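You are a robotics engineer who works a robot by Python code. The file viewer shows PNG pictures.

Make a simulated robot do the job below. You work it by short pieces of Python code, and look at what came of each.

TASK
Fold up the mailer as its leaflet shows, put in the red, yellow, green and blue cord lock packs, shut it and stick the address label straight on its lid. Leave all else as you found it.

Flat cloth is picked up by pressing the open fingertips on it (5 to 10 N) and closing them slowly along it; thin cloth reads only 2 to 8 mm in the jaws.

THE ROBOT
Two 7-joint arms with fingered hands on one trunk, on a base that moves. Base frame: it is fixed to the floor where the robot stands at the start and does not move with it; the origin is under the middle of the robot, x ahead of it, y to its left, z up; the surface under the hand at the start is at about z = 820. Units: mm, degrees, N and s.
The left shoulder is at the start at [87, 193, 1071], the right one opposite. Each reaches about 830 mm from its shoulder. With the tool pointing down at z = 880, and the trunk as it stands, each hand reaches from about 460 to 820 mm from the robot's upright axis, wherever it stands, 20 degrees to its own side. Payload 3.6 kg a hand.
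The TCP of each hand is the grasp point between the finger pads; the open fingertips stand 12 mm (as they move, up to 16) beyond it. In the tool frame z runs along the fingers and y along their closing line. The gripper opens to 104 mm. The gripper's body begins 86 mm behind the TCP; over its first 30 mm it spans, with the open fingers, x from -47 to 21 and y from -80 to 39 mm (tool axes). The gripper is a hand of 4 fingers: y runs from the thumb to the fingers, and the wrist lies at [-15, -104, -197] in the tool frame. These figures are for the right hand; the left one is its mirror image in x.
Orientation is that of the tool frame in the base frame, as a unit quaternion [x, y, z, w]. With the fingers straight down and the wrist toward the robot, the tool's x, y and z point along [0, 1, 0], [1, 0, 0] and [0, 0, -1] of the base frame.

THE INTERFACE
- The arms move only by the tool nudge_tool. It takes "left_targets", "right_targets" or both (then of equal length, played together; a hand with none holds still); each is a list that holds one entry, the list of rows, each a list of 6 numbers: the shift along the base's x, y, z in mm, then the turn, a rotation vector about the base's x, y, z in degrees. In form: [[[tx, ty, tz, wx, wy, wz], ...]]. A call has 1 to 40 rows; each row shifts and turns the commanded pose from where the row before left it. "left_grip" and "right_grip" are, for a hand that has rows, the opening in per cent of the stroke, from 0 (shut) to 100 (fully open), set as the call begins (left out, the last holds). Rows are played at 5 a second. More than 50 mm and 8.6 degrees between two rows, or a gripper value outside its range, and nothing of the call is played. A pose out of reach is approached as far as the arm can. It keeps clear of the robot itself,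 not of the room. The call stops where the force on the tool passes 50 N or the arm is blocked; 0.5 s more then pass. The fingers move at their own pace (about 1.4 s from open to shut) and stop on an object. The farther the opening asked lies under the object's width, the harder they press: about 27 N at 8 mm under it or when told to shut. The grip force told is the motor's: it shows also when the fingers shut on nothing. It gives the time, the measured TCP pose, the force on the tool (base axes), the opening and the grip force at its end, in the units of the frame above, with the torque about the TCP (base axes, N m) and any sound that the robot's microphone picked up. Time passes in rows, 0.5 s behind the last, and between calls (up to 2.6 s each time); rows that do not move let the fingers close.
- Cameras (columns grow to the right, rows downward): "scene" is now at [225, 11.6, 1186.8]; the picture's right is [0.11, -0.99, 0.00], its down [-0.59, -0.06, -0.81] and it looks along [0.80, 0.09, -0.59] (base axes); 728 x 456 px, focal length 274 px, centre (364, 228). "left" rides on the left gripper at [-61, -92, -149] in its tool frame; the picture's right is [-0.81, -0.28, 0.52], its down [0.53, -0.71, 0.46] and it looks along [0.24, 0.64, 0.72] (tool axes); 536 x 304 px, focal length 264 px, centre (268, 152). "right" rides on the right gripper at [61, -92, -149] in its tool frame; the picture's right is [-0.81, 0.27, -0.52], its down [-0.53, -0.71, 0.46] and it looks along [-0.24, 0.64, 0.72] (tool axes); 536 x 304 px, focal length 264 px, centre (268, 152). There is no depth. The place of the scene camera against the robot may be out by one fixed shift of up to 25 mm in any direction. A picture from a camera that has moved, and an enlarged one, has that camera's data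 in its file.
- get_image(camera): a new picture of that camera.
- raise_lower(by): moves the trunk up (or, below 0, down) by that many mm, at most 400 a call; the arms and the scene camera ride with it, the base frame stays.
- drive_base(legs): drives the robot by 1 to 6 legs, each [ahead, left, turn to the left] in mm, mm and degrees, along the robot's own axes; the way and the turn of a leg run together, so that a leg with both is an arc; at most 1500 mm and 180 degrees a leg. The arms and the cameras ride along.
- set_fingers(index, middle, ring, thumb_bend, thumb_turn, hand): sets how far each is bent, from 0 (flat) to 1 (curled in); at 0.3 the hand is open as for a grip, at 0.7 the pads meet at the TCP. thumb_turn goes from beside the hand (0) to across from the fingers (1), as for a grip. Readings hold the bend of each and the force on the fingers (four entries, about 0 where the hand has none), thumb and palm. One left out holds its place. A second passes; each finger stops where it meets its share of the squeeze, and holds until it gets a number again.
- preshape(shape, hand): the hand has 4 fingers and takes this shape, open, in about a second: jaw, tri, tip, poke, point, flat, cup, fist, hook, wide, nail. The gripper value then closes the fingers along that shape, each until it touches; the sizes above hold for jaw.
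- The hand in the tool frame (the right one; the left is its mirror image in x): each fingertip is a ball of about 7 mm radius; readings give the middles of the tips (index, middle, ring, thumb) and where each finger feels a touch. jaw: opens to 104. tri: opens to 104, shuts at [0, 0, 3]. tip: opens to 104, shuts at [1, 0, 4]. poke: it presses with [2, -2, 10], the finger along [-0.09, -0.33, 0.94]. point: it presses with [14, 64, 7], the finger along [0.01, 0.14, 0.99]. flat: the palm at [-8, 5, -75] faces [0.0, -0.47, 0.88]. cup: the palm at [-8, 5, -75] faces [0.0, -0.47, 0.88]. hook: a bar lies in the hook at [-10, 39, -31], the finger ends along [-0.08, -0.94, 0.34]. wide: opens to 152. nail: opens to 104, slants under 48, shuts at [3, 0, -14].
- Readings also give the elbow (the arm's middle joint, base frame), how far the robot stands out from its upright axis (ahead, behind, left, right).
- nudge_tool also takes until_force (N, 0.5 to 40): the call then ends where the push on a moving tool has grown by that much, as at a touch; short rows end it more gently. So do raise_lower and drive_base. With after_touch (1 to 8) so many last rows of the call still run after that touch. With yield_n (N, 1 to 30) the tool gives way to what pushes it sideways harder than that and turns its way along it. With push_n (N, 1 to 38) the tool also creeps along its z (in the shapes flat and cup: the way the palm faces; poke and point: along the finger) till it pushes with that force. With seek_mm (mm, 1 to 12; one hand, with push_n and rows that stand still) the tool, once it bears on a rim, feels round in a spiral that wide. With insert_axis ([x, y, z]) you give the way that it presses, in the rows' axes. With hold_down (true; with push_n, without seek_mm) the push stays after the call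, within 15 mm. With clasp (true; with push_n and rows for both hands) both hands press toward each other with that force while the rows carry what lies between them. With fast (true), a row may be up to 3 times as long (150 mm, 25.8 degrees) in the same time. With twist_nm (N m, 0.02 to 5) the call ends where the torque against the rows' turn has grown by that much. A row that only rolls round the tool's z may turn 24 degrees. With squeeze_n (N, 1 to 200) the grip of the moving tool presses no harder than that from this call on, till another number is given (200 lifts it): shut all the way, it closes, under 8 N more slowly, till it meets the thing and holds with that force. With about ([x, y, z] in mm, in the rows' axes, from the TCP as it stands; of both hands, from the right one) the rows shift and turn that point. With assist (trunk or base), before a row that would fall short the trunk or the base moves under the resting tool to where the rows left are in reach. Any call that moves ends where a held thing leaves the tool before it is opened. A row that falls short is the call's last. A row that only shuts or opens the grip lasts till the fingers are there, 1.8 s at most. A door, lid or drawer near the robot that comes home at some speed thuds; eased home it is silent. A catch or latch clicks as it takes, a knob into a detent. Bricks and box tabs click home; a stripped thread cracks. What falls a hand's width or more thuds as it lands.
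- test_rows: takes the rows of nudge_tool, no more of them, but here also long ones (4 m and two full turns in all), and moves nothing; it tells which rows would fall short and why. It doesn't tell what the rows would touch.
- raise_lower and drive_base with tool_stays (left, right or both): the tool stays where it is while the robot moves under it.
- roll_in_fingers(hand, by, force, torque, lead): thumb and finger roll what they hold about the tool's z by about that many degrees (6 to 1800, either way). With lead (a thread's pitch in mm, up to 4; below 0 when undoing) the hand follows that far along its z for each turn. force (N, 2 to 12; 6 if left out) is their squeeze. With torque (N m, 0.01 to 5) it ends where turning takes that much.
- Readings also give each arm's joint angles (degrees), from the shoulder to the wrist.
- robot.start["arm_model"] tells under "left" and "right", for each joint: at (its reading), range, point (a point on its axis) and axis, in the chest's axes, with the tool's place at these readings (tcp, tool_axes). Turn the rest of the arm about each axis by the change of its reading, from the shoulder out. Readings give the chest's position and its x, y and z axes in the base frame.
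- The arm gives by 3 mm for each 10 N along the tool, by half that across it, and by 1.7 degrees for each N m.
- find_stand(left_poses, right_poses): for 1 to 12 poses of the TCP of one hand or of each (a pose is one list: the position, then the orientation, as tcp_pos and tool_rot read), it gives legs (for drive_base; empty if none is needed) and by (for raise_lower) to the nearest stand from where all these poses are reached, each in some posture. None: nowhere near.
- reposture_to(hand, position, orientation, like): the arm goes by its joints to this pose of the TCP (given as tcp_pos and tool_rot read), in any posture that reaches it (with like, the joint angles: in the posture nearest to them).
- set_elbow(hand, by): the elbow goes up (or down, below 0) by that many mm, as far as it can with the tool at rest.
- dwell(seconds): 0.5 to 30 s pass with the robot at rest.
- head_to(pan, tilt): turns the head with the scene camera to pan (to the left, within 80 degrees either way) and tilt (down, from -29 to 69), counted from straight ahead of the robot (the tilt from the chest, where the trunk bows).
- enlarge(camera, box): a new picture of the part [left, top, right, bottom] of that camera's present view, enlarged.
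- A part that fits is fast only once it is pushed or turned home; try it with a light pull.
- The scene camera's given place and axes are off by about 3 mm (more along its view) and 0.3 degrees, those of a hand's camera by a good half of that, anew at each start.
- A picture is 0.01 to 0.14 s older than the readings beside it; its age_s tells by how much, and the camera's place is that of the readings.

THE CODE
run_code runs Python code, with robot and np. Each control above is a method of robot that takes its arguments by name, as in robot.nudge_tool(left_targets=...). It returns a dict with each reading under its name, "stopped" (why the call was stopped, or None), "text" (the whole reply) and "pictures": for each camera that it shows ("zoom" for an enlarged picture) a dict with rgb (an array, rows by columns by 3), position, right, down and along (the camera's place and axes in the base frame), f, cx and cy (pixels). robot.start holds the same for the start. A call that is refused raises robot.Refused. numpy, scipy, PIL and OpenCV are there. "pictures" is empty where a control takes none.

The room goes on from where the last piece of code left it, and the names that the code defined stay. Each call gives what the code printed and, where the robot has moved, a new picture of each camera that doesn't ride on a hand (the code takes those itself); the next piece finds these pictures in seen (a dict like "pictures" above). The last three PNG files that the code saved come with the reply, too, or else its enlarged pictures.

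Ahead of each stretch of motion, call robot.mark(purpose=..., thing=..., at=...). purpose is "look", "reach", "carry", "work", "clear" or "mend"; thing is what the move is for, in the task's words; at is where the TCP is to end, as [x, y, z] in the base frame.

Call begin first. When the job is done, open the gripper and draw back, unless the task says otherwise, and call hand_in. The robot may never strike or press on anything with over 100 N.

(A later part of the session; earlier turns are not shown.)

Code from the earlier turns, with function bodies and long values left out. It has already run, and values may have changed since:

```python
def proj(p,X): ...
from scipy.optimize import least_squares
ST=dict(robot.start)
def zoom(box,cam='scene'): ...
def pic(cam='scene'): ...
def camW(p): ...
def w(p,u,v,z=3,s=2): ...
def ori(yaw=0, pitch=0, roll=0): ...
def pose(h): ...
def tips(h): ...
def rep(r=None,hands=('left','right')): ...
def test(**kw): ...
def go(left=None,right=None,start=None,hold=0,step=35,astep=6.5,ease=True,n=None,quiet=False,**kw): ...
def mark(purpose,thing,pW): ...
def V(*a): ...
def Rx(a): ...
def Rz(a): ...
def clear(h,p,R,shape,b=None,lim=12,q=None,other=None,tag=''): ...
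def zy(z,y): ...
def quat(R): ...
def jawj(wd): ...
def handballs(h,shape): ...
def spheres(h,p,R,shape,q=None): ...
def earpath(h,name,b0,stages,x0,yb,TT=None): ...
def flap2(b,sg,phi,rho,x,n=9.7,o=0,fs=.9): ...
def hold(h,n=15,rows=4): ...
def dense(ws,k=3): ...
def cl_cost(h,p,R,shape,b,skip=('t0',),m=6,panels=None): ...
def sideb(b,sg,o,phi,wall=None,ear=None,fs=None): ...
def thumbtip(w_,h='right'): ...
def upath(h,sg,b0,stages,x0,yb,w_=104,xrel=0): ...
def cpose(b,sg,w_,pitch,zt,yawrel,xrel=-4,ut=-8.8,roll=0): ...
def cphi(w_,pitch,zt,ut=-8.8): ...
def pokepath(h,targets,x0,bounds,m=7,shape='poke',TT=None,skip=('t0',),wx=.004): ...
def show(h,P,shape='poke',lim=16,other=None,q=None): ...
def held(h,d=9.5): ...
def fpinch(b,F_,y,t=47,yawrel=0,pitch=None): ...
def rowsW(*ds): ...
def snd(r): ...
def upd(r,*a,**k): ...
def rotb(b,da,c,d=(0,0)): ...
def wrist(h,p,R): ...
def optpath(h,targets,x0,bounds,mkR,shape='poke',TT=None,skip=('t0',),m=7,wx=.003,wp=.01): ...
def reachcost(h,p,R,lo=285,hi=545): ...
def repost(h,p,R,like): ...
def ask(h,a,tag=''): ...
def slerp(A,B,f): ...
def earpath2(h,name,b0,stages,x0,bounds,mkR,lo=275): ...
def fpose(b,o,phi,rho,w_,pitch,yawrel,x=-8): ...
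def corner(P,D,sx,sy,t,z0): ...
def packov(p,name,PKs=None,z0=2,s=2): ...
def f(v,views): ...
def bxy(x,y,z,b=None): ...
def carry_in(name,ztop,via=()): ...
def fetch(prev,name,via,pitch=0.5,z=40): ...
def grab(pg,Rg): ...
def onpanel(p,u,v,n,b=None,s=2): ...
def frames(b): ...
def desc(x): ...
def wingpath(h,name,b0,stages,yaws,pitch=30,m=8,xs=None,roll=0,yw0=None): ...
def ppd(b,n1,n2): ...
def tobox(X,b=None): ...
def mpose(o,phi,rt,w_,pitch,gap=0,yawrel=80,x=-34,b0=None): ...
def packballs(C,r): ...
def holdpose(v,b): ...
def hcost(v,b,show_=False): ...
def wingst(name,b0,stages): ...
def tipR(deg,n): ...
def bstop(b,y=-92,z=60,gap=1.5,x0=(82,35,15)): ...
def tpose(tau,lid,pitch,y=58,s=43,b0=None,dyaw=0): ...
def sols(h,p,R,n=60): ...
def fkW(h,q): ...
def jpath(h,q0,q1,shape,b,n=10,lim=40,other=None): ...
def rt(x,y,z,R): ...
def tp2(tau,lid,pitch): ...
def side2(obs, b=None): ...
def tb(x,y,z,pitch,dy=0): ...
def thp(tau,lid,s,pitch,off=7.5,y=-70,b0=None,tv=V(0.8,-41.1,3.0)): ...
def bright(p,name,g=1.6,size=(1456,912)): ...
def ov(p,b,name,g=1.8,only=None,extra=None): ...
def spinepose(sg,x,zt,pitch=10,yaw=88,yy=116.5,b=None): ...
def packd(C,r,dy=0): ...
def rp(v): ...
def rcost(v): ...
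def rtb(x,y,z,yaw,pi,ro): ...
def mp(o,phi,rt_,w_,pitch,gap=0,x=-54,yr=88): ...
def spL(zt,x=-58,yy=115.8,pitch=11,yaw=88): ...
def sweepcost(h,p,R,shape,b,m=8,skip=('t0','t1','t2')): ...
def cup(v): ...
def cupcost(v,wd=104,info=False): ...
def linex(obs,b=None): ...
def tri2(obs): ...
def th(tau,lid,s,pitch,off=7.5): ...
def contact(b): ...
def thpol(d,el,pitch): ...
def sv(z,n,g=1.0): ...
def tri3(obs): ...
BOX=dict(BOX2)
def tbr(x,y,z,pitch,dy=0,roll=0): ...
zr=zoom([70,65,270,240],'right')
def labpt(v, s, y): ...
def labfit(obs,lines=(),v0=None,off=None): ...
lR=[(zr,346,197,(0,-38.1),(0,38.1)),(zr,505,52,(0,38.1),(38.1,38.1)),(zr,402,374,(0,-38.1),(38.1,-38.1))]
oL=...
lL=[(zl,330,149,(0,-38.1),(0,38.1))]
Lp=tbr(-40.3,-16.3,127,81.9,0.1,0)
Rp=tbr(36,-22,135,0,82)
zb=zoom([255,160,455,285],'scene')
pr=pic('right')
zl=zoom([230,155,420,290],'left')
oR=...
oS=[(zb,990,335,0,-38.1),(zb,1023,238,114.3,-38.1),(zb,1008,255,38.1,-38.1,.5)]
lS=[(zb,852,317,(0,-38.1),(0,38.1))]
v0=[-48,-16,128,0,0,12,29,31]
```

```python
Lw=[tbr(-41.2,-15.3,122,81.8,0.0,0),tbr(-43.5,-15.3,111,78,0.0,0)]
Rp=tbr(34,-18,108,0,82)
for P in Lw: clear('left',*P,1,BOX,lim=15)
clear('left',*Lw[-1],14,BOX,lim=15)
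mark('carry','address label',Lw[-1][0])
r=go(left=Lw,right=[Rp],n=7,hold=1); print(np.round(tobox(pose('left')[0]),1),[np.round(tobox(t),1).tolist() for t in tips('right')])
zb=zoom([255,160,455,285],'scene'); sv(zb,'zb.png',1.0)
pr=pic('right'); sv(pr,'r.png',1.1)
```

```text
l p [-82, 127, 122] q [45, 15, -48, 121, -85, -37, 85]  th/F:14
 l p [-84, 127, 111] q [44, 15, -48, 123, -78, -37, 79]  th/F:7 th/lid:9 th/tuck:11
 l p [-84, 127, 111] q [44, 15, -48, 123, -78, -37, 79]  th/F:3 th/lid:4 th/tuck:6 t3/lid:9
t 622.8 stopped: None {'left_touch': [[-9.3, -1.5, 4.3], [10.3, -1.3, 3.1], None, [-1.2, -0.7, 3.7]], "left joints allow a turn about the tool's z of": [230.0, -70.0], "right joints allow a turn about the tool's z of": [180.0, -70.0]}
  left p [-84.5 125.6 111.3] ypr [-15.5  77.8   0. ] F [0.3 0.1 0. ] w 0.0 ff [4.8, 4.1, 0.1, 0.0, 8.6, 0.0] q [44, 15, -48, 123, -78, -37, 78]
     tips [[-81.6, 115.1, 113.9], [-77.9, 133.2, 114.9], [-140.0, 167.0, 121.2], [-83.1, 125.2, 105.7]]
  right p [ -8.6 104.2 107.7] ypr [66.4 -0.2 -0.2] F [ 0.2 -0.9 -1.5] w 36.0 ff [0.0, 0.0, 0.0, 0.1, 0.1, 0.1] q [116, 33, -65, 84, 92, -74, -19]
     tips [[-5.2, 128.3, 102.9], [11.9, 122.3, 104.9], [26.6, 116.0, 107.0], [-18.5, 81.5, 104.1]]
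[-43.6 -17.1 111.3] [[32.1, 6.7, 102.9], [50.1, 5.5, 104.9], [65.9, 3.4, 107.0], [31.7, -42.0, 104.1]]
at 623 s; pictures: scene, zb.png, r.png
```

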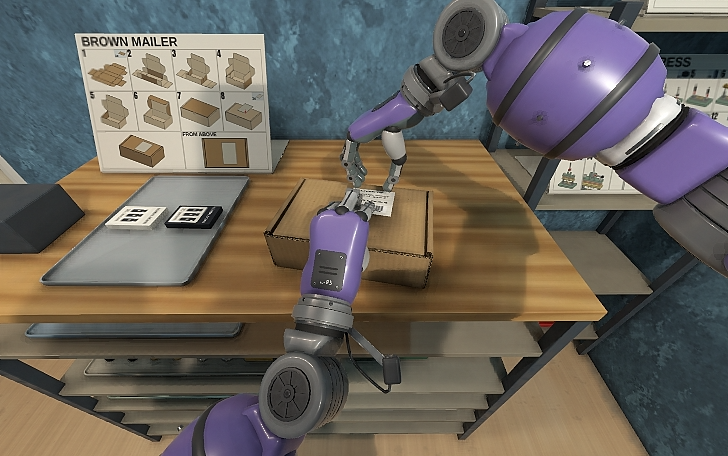

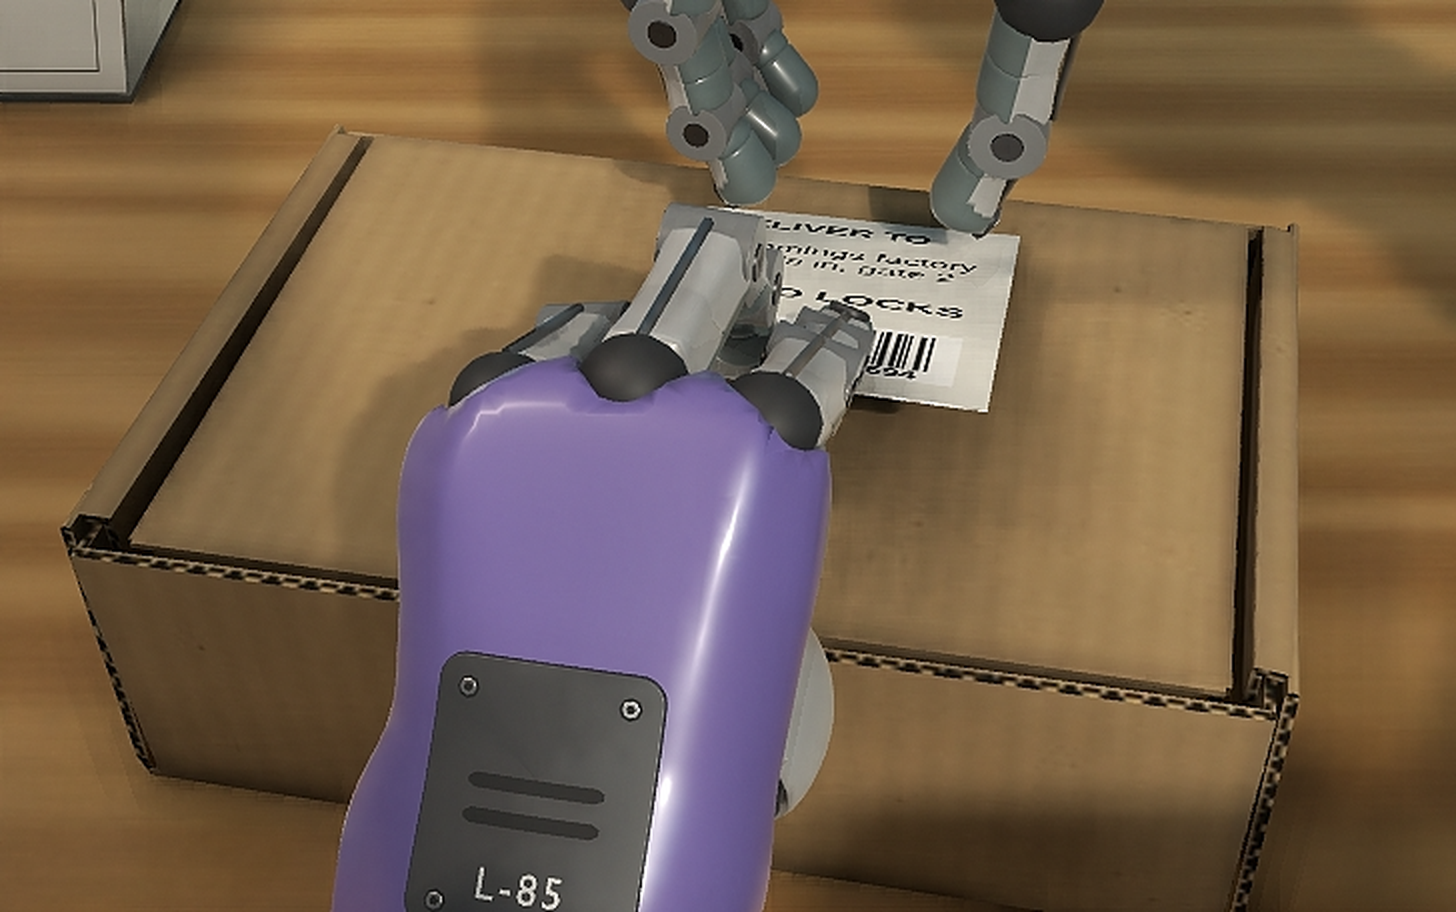

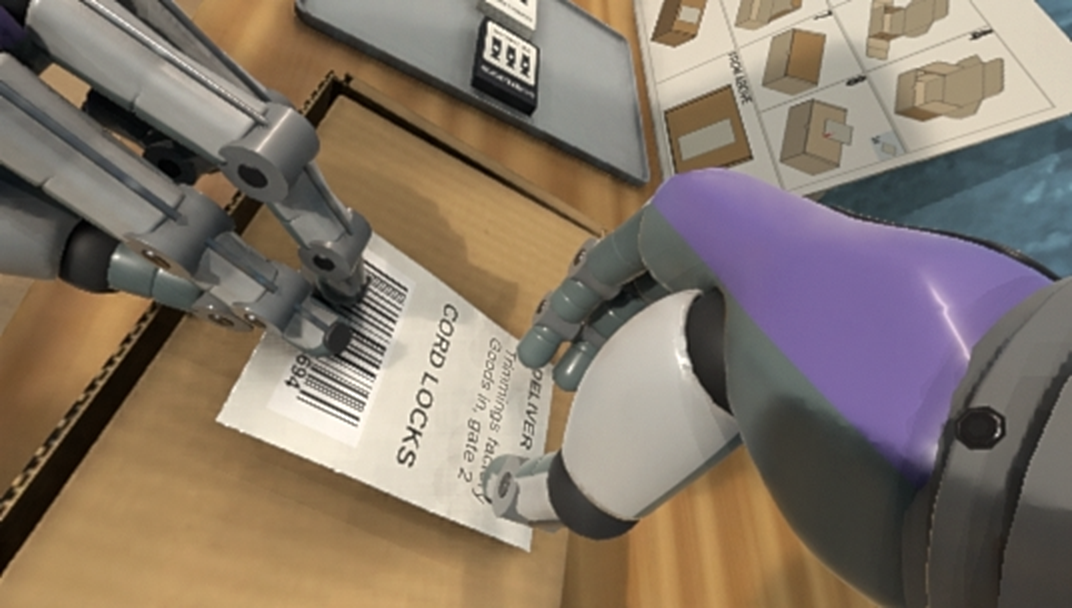

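```python
print([np.round(tobox(w(zb,u,v,77.5)),1).tolist() for u,v in((1019,237),(725,207))],[np.round(tobox(w(pr,u,v,77.5)),1).tolist() for u,v in((529,551),(553,385))])
Rp=tbr(34,-18,82,0,82)
mark('work','address label',Rp[0])
r=go(right=[Rp],n=8,ease=False,until_force=8); rep(None,['left']); print([np.round(tobox(t),1).tolist() for t in tips('right')])
zb=zoom([255,160,455,285],'scene'); sv(zb,'zb.png',1.0)
pr=pic('right'); sv(pr,'r.png',1.1)
```

```text
[[59.2, -54.8, 77.5], [58.5, 17.3, 77.5]] [[61.0, -54.1, 77.5], [59.8, 14.0, 77.5]]
t 625.2 stopped: stopped in row 8 (right hand): the force on the tool changed by as much as was asked; the commanded pose now lies on the row's line, as far along as the tool got {'left_touch': [[-8.4, -1.0, 3.7], [10.0, -1.3, 2.7], None, [-0.5, -1.2, 3.9]], 'right_touch': [None, [-13.0, 21.9, 12.0], None, [3.9, -28.9, 12.5]], "right joints allow a turn about the tool's z of": [190.0, -70.0], 'stopped in row 8 (right hand)': "the force on the tool changed by as much as was asked; the commanded pose now lies on the row's line, as far along as the tool got"}
  right p [ -9.  104.8  89.7] ypr [66.8  0.2 -0.4] F [-0.8 -0.   1. ] w 30.9 ff [0.1, 1.5, 0.0, 0.0, 0.7, 0.1] q [114, 34, -66, 85, 92, -72, -20]
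     tips [[-5.0, 129.5, 85.0], [11.3, 123.1, 87.1], [26.1, 116.9, 89.3], [-18.7, 82.0, 85.9]]
  left p [-84.5 125.5 111.8] ypr [-15.5  77.8   0. ] F [ 0.5  0.6 -0.5] w 0.0 ff [5.0, 3.5, 0.0, 0.1, 8.7, 0.0] q [44, 15, -48, 123, -78, -37, 78]
     tips [[-81.6, 115.0, 114.4], [-78.5, 134.0, 115.2], [-140.0, 166.9, 121.7], [-83.1, 125.1, 106.2]]
[[31.9, 7.9, 85.0], [49.4, 6.1, 87.1], [65.2, 4.1, 89.3], [31.4, -41.5, 85.9]]
at 625 s; pictures: scene, zb.png, r.png
```

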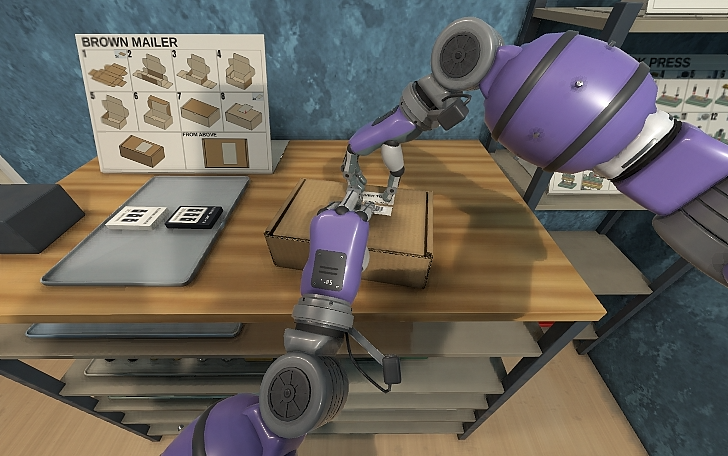

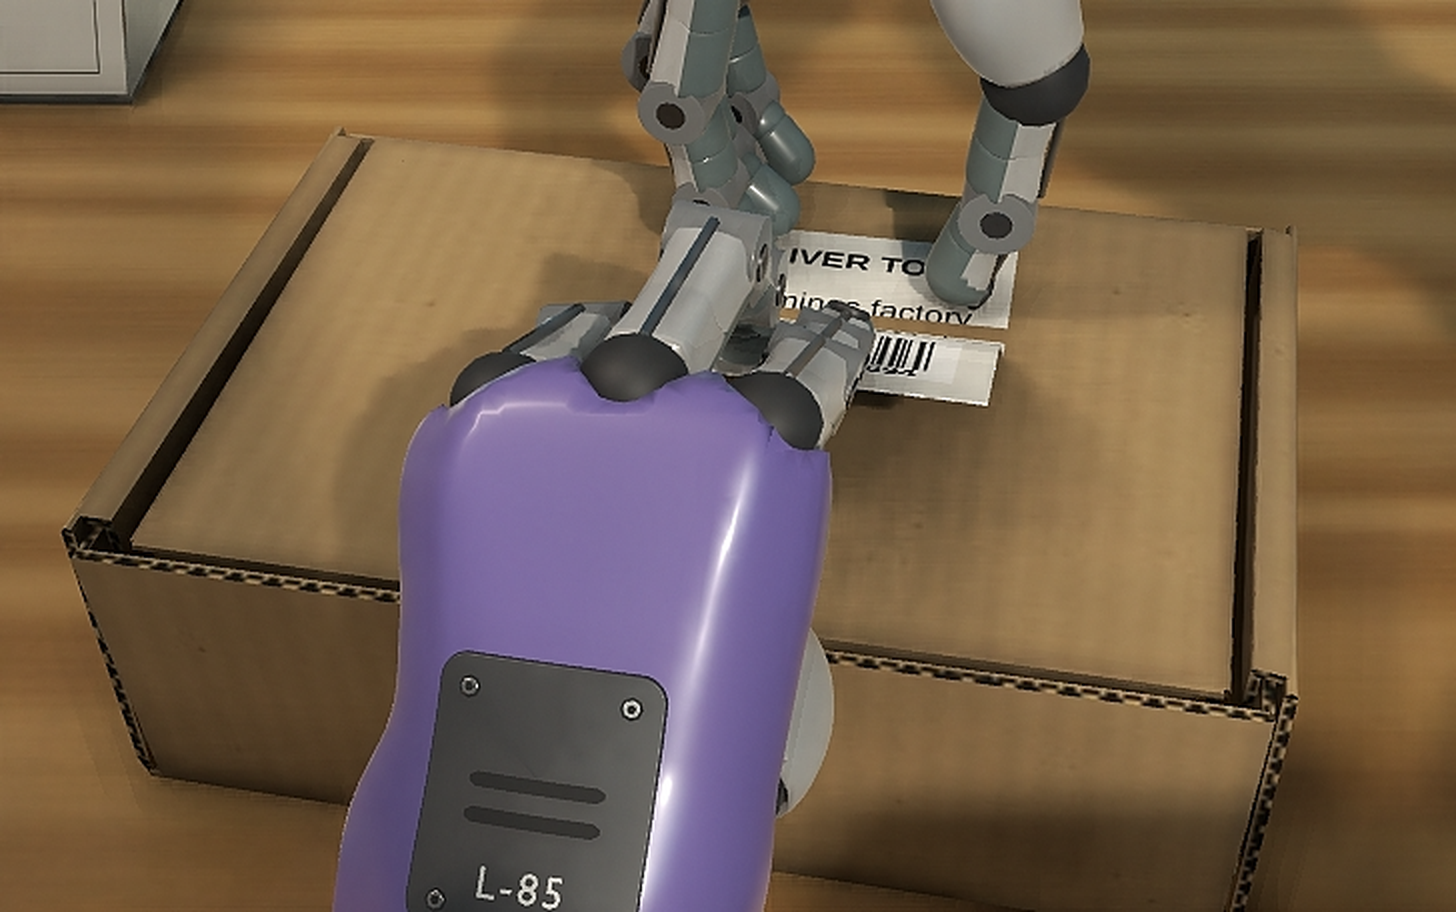

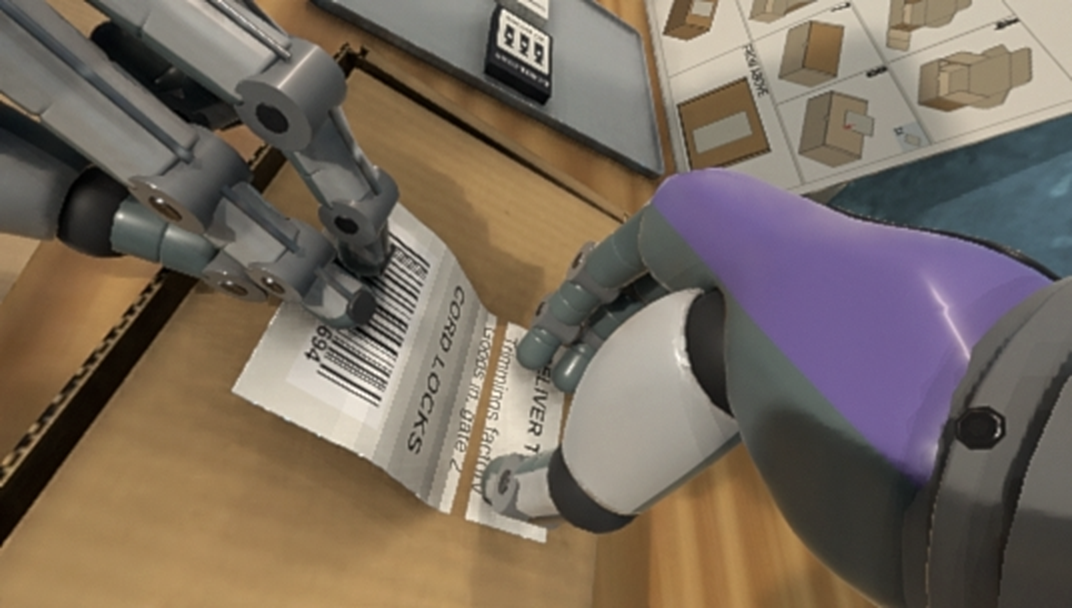

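```python
print([np.round(tobox(w(zb,u,v,77.5)),1).tolist() for u,v in((1016,254),(790,229),(1008,327))],[np.round(tobox(w(pr,u,v,77.5)),1).tolist() for u,v in((546,542),(466,519),(509,324))])
mark('work','address label',pose('right')[0])
hold('right',9,5)
p,R=pose('left'); pb=tobox(p)
Lw=[tbr(pb[0]-2,pb[1],pb[2]+2,78),tbr(pb[0]-22,pb[1],pb[2]+3,78),tbr(pb[0]-65,pb[1]+10,pb[2]+8,78)]
mark('clear','address label',Lw[-1][0])
r=go(left=[Lw[0]],n=1,hold=1,left_grip=10)
zb=zoom([255,160,455,285],'scene'); sv(zb,'zb.png',1.0)
pr=pic('right'); sv(pr,'r.png',1.1); rep(None,['right'])
```

```text
[[52.9, -55.0, 77.5], [53.1, -0.1, 77.5], [23.9, -56.2, 77.5]] [[56.9, -54.1, 77.5], [27.0, -55.5, 77.5], [25.4, 20.0, 77.5]]
t 626.7 stopped: None {'left_mean force': [0.83, 0.0, -0.66], 'left_touch': [[-9.6, -1.3, 3.6], [9.2, -0.8, 3.3], None, [1.0, -0.9, 4.2]], 'right_mean force': [-0.3, -0.32, 7.25], 'right_still pressing with': 9, 'right_touch': [[10.0, 21.7, 11.4], [-15.3, 20.3, 10.8], None, [4.5, -22.6, 10.9]], "right joints allow a turn about the tool's z of": [190.0, -70.0]}
  right p [-10.4 103.6  88.4] ypr [67.   0.  -0.1] F [-0.4 -1.1  7.7] w 31.6 ff [0.5, 1.9, 0.0, 0.0, 6.0, 0.0] q [114, 34, -66, 85, 92, -72, -20]
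     tips [[-8.4, 124.3, 85.9], [8.0, 119.5, 85.5], [24.6, 115.8, 87.8], [-18.2, 85.0, 87.2]]
t 628.4 stopped: None {'left_touch': [None, None, None, [0.1, -10.8, 2.5]], 'right_still pressing with': 9, 'right_touch': [[10.2, 23.6, 12.0], [-14.7, 19.9, 10.9], None, [4.1, -23.7, 11.7]], "left joints allow a turn about the tool's z of": [230.0, -70.0]}
  left p [-86.4 125.5 113.9] ypr [-15.3  77.8   0. ] F [0.  0.4 0.4] w 14.1 ff [0.0, 0.0, 0.0, 0.0, 1.0, 0.1] q [44, 15, -48, 123, -78, -37, 78]
     tips [[-81.9, 115.7, 126.0], [-78.7, 132.2, 124.5], [-134.2, 164.7, 119.3], [-86.8, 126.0, 96.5]]
  right p [-10.3 104.2  88.6] ypr [67.   0.1 -0.1] F [ 0.4 -0.   9.1] w 32.0 ff [0.7, 2.1, 0.0, 0.0, 5.6, 0.0] q [114, 34, -66, 85, 92, -72, -20]
     tips [[-7.4, 127.5, 85.0], [8.2, 120.0, 85.8], [24.7, 116.3, 88.0], [-18.8, 85.4, 84.7]]
at 628 s; pictures: scene, zb.png, r.png
```

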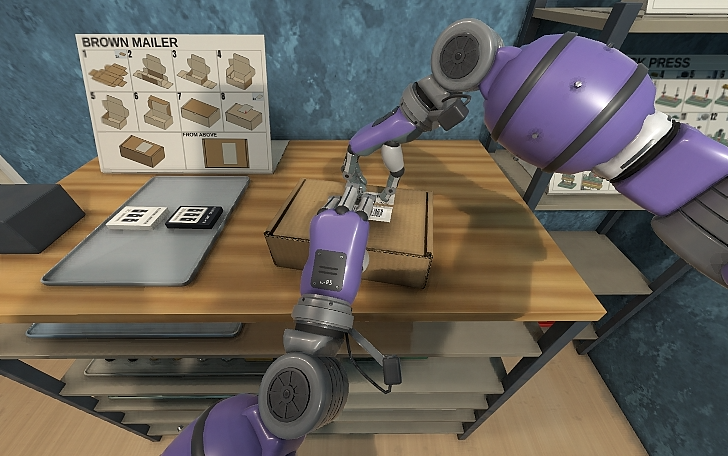

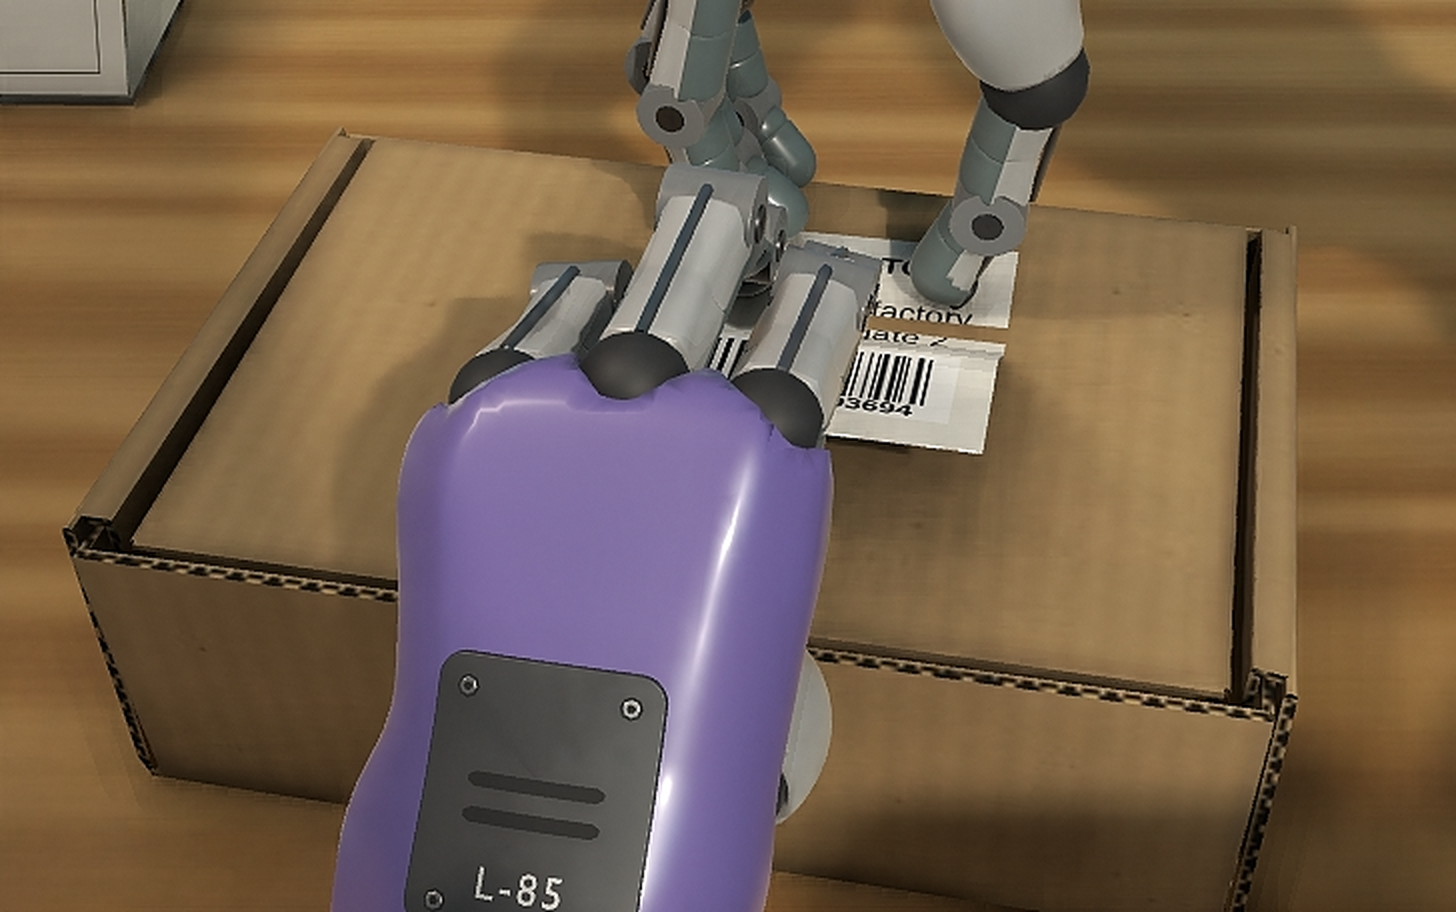

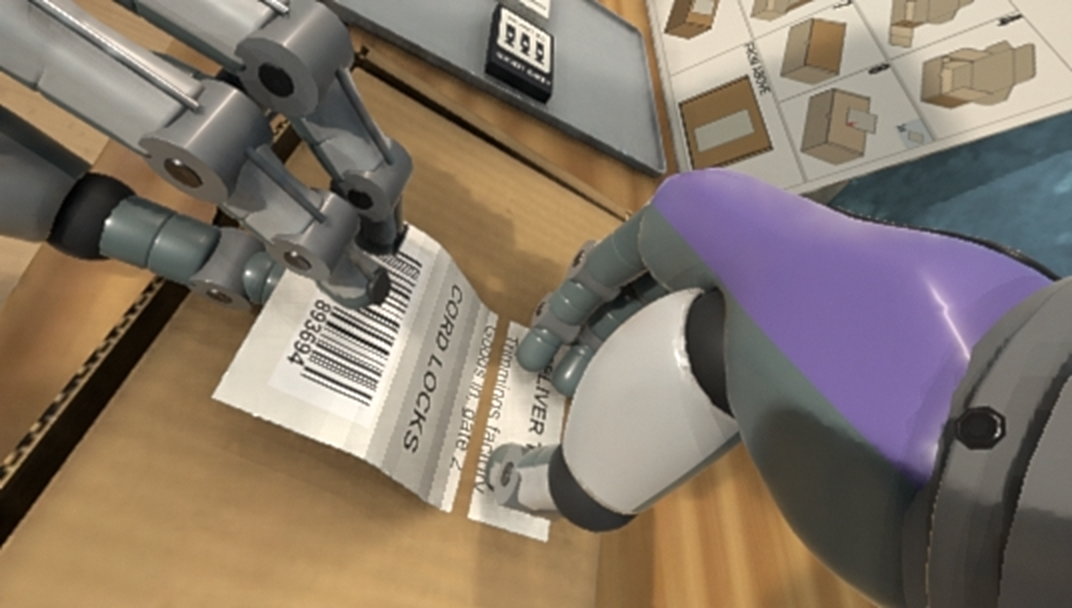

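```python
p,R=pose('left'); pb=tobox(p)
Lw=[tbr(pb[0]-22,pb[1],pb[2]+1,78),tbr(pb[0]-48,pb[1]+4,pb[2]+6,78)]
mark('clear','address label',Lw[-1][0])
Lw2=Lw+[(V(-112,215,140),ori(-12,78,0)),(V(-85,420,145),ori(-6,78,0))]
r=test(left=Lw2)
r=go(left=Lw,step=9)
zb=zoom([255,160,455,285],'scene'); sv(zb,'zb.png',1.0)
pr=pic('right'); sv(pr,'r.png',1.1); rep(None,['right'])
```

```text
every row is in reach
left fingertips at the last pose, as now bent (base frame): [[408.0, -171.0, 977.0], [412.0, -153.0, 976.0], [357.0, -121.0, 970.0], [404.0, -160.0, 948.0]]
t 630.2 stopped: None {'left_touch': [None, None, None, [1.5, -3.5, 3.3]], 'right_still pressing with': 9, 'right_touch': [[10.3, 23.7, 12.0], [-13.9, 21.1, 10.8], None, [4.0, -27.6, 11.6]], "left joints allow a turn about the tool's z of": [250.0, -60.0]}
  left p [-130.3  143.5  120. ] ypr [-15.8  77.9  -0.1] F [-0.4  0.1 -0.7] w 12.0 ff [0.0, 0.0, 0.1, 0.1, 0.5, 0.0] q [37, 19, -49, 132, -78, -38, 74]
     tips [[-125.9, 133.6, 132.1], [-122.5, 150.1, 130.5], [-177.3, 183.1, 124.6], [-130.4, 145.5, 107.6]]
  right p [-10.7 105.4  88.2] ypr [67.   0.1  0. ] F [-1.3  1.8  7.9] w 35.8 ff [1.5, 3.0, 0.0, 0.0, 3.4, 0.1] q [113, 34, -66, 85, 92, -72, -20]
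     tips [[-7.9, 128.8, 84.6], [9.6, 122.2, 84.7], [24.3, 117.6, 87.5], [-21.1, 84.0, 85.8]]
at 631 s; pictures: scene, zb.png, r.png
```

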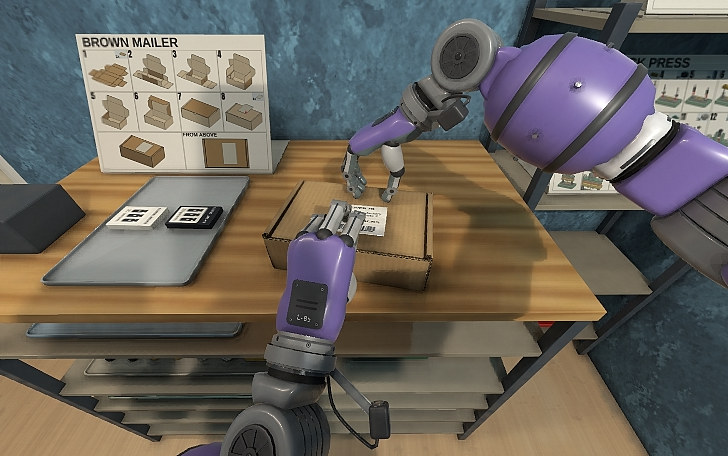

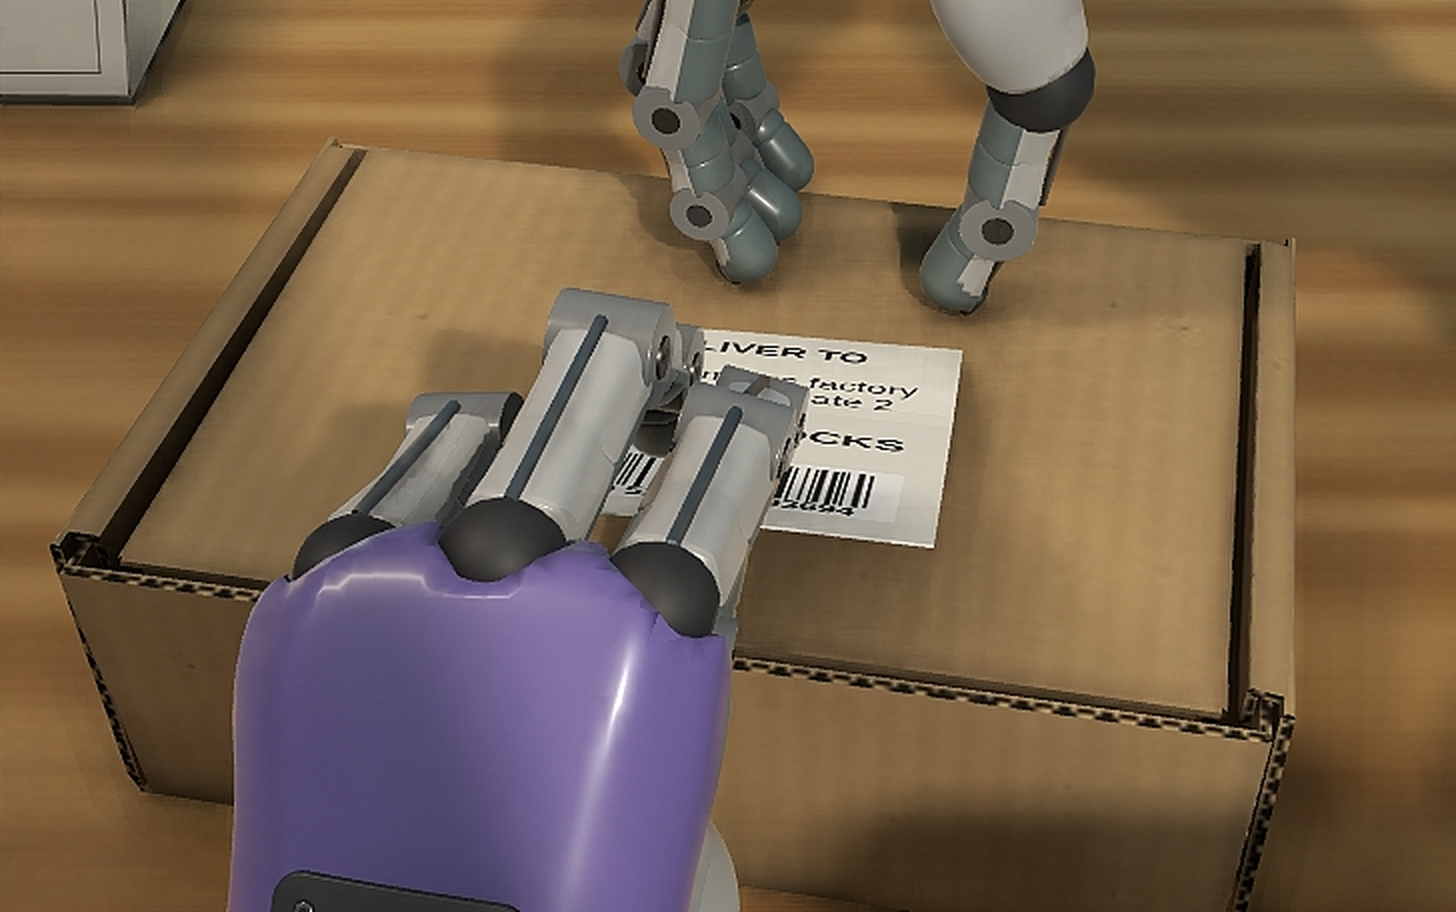

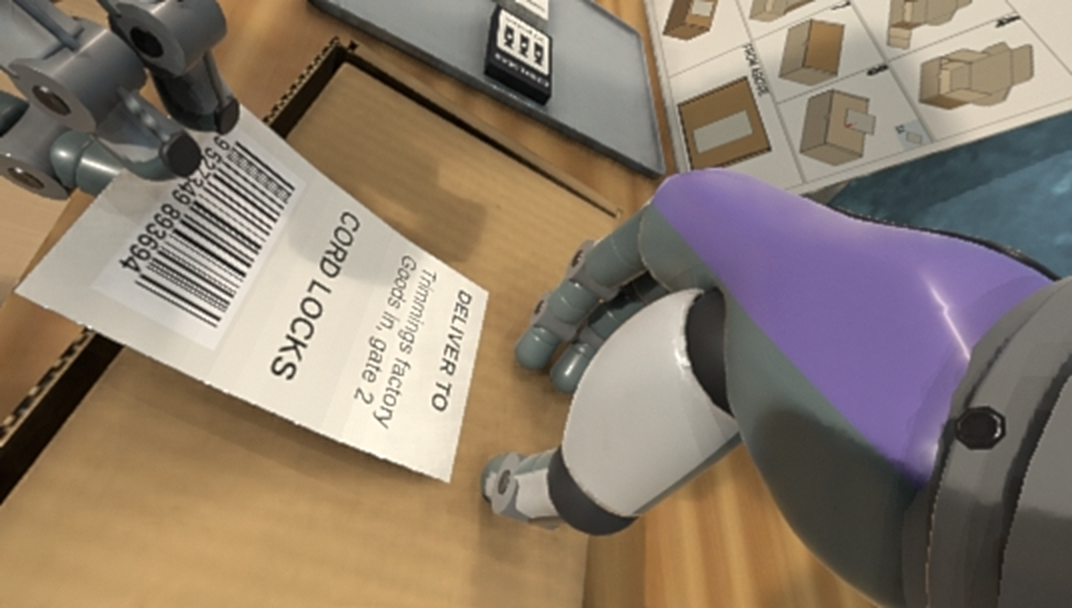

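```python
zl=zoom([200,140,420,290],'left'); sv(zl,'zl.png',1.3)
zr=zoom([0,20,200,160],'right'); sv(zr,'zr.png',1.1)
oR=[(pr,15,290,0,-38.1),(pr,449,482,114.3,-38.1),(pr,489,293,114.3,38.1)]
lR=[(pr,120,175,(0,-38.1),(0,38.1)),(pr,250,113,(0,38.1),(38.1,38.1)),(pr,205,383,(0,-38.1),(38.1,-38.1)),(pr,320,438,(38.1,-38.1),(76.2,-38.1))]
oS=[(zb,933,548,0,-38.1),(zb,962,350,114.3,-38.1)]
lS=[(zb,762,526,(0,-38.1),(0,38.1)),(zb,705,329,(114.3,-38.1),(114.3,38.1))]
labfit(oR+oS,lR+lS,[-90,-16,115,0,0,20,20,20])
print([np.round(tobox(t),1).tolist() for t in tips('left')],ST['left_fingertips'],ST['left_touch'],ST['left_finger forces'],ST['left_finger_force'])
print(r['text'])
```

```text
near mid [-92.1 -14.7 114.6] yaw 3.1 roll 0.7 angles [26.2 19.5 13.5] far [[17.0, -46.5, 75.7], [12.8, 29.6, 76.7]] res 1.8
[[-85.7, -20.5, 132.1], [-86.8, -3.7, 130.5], [-148.5, 13.4, 124.6], [-93.2, -10.3, 107.6]] [[-8.3, 13.3, 4.2], [8.5, 11.5, 3.3], [25.3, -7.2, -55.8], [1.9, -12.3, 1.9]] [None, None, None, [1.5, -3.5, 3.3]] [0.0, 0.0, 0.1, 0.1, 0.5, 0.0] 0.0
time_s: 630.2
left_tcp_pos: [316.4, -427.2, 940.0]
left_tool_rot: [0.655, 0.419, 0.338, 0.53]
left_contact_force: [-0.4, 0.2, -0.7]
left_ft_torque: [0.01, 0.01, 0.02]
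left_gripper_width: 12.0
left_finger_force: 0.0
left_shape: tri
left_bend: [0.65, 0.66, 0.95, 0.65, 1.0]
left_finger forces: [0.0, 0.0, 0.1, 0.1, 0.5, 0.0]
left_fingertips: [[-8.3, 13.3, 4.2], [8.5, 11.5, 3.3], [25.3, -7.2, -55.8], [1.9, -12.3, 1.9]]
left_touch: [-, -, -, [1.5, -3.5, 3.3]]
left_joint angles: [37.3, 18.8, -48.8, 132.2, -78.1, -38.4, 74.5]
left_elbow: [17.0, -76.8, 763.7]
right_tcp_pos: [428.5, -483.5, 908.2]
right_tool_rot: [0.276, 0.961, 0.001, 0.0]
right_contact_force: [-1.0, 2.0, 7.9]
right_still pressing with: 9
right_ft_torque: [0.02, -0.02, -0.03]
right_gripper_width: 35.8
right_finger_force: 0.0
right_shape: jaw
right_bend: [0.58, 0.58, 0.56, 0.56, 1.0]
right_finger forces: [1.5, 3.0, 0.0, 0.0, 3.4, 0.1]
right_fingertips: [[6.5, 22.6, 3.6], [-12.1, 23.4, 3.5], [-27.5, 24.9, 0.7], [1.1, -23.8, 2.4]]
right_touch: [[10.3, 23.7, 12.0], [-13.9, 21.1, 10.8], -, [4.0, -27.6, 11.6]]
right_joint angles: [113.4, 33.7, -65.7, 84.8, 91.6, -71.9, -20.4]
right_elbow: [152.1, -728.2, 1025.1]
left joints allow a turn about the tool's z of: [250.0, -60.0]
trunk travel left (down, up): [-296.0, 240.0]
robot x, y, heading: [-145.3, -329.1, -9.8]
stands out: [650.0, 285.0, 346.0, 420.0]
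chest position: [-77.5, -339.1, 1078.6]
chest axes: [[0.813, -0.1406, -0.5651], [0.1704, 0.9854, -0.0001], [0.5568, -0.0961, 0.825]]
head pan, tilt: [-4.0, 42.0]
at 631 s; pictures: zl.png, zr.png
```

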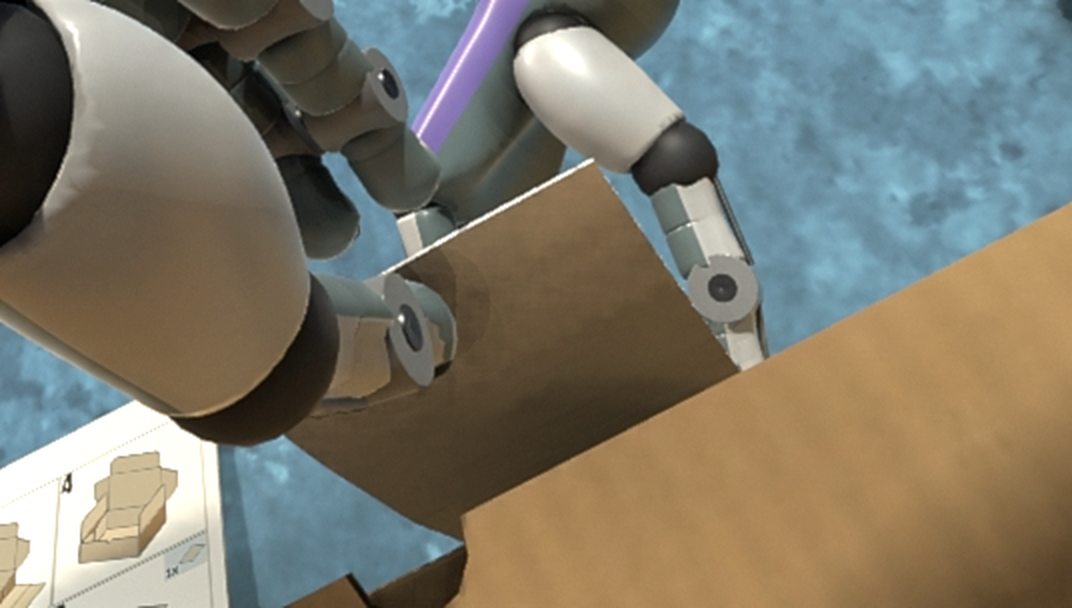

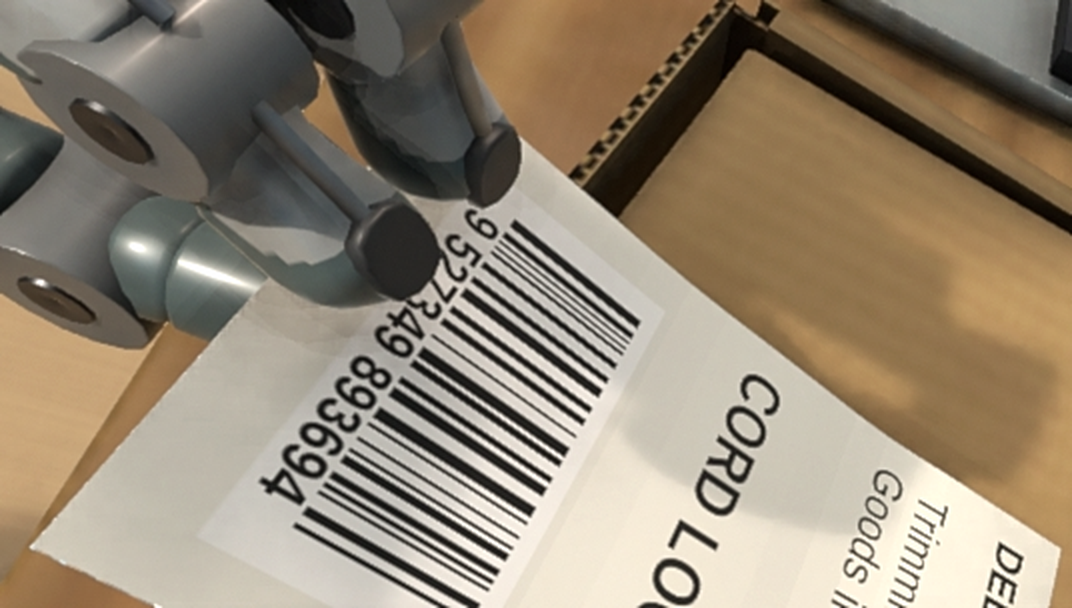

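```python
p,R=pose('left')
mark('mend','address label',p)
r=upd(robot.nudge_tool(left_targets=[[[0.]*6]*3],left_grip=0,squeeze_n=5)); rep(r); print(ST['left_fingertips'])
zl=zoom([200,140,420,290],'left'); sv(zl,'zl.png',1.3)
pr=pic('right'); sv(pr,'r.png',1.1)
zb=zoom([255,160,455,285],'scene'); sv(zb,'zb.png',1.0)
```

```text
t 632.7 stopped: None {'left_mean force': [-0.01, 0.08, -0.03], 'left_touch': [[-7.7, -3.7, 3.1], [9.1, -1.1, 1.7], None, [-0.6, -2.9, 3.0]], 'right_mean force': [-0.28, 0.08, 9.02], 'right_still pressing with': 9, 'right_touch': [None, [-13.8, 23.2, 12.0], None, [2.8, -30.1, 12.0]], "left joints allow a turn about the tool's z of": [250.0, -60.0]}
  left p [-130.1  143.2  120. ] ypr [-16.   77.9   0. ] F [-0.2 -0.4 -0.2] w 3.4 ff [1.5, 0.9, 0.0, 0.1, 1.2, 0.0] q [37, 19, -49, 132, -78, -38, 75]
     tips [[-128.6, 134.1, 122.1], [-124.0, 151.0, 124.3], [-184.1, 184.2, 127.8], [-130.9, 141.9, 109.5]]
  right p [-10.3 103.9  89.4] ypr [67.   0.3 -0.2] F [-1.  -0.2  9.3] w 36.1 ff [0.0, 4.6, 0.1, 0.0, 4.1, 0.0] q [113, 34, -66, 85, 92, -72, -21]
     tips [[-7.0, 128.6, 85.8], [9.9, 123.1, 85.5], [24.8, 116.0, 88.9], [-20.1, 78.9, 86.4]]
[[-8.4, 2.9, 3.4], [9.2, 5.0, 2.7], [24.6, -5.6, -63.4], [-1.5, -10.4, 1.8]]
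at 633 s; pictures: scene, zl.png, r.png, zb.png
```

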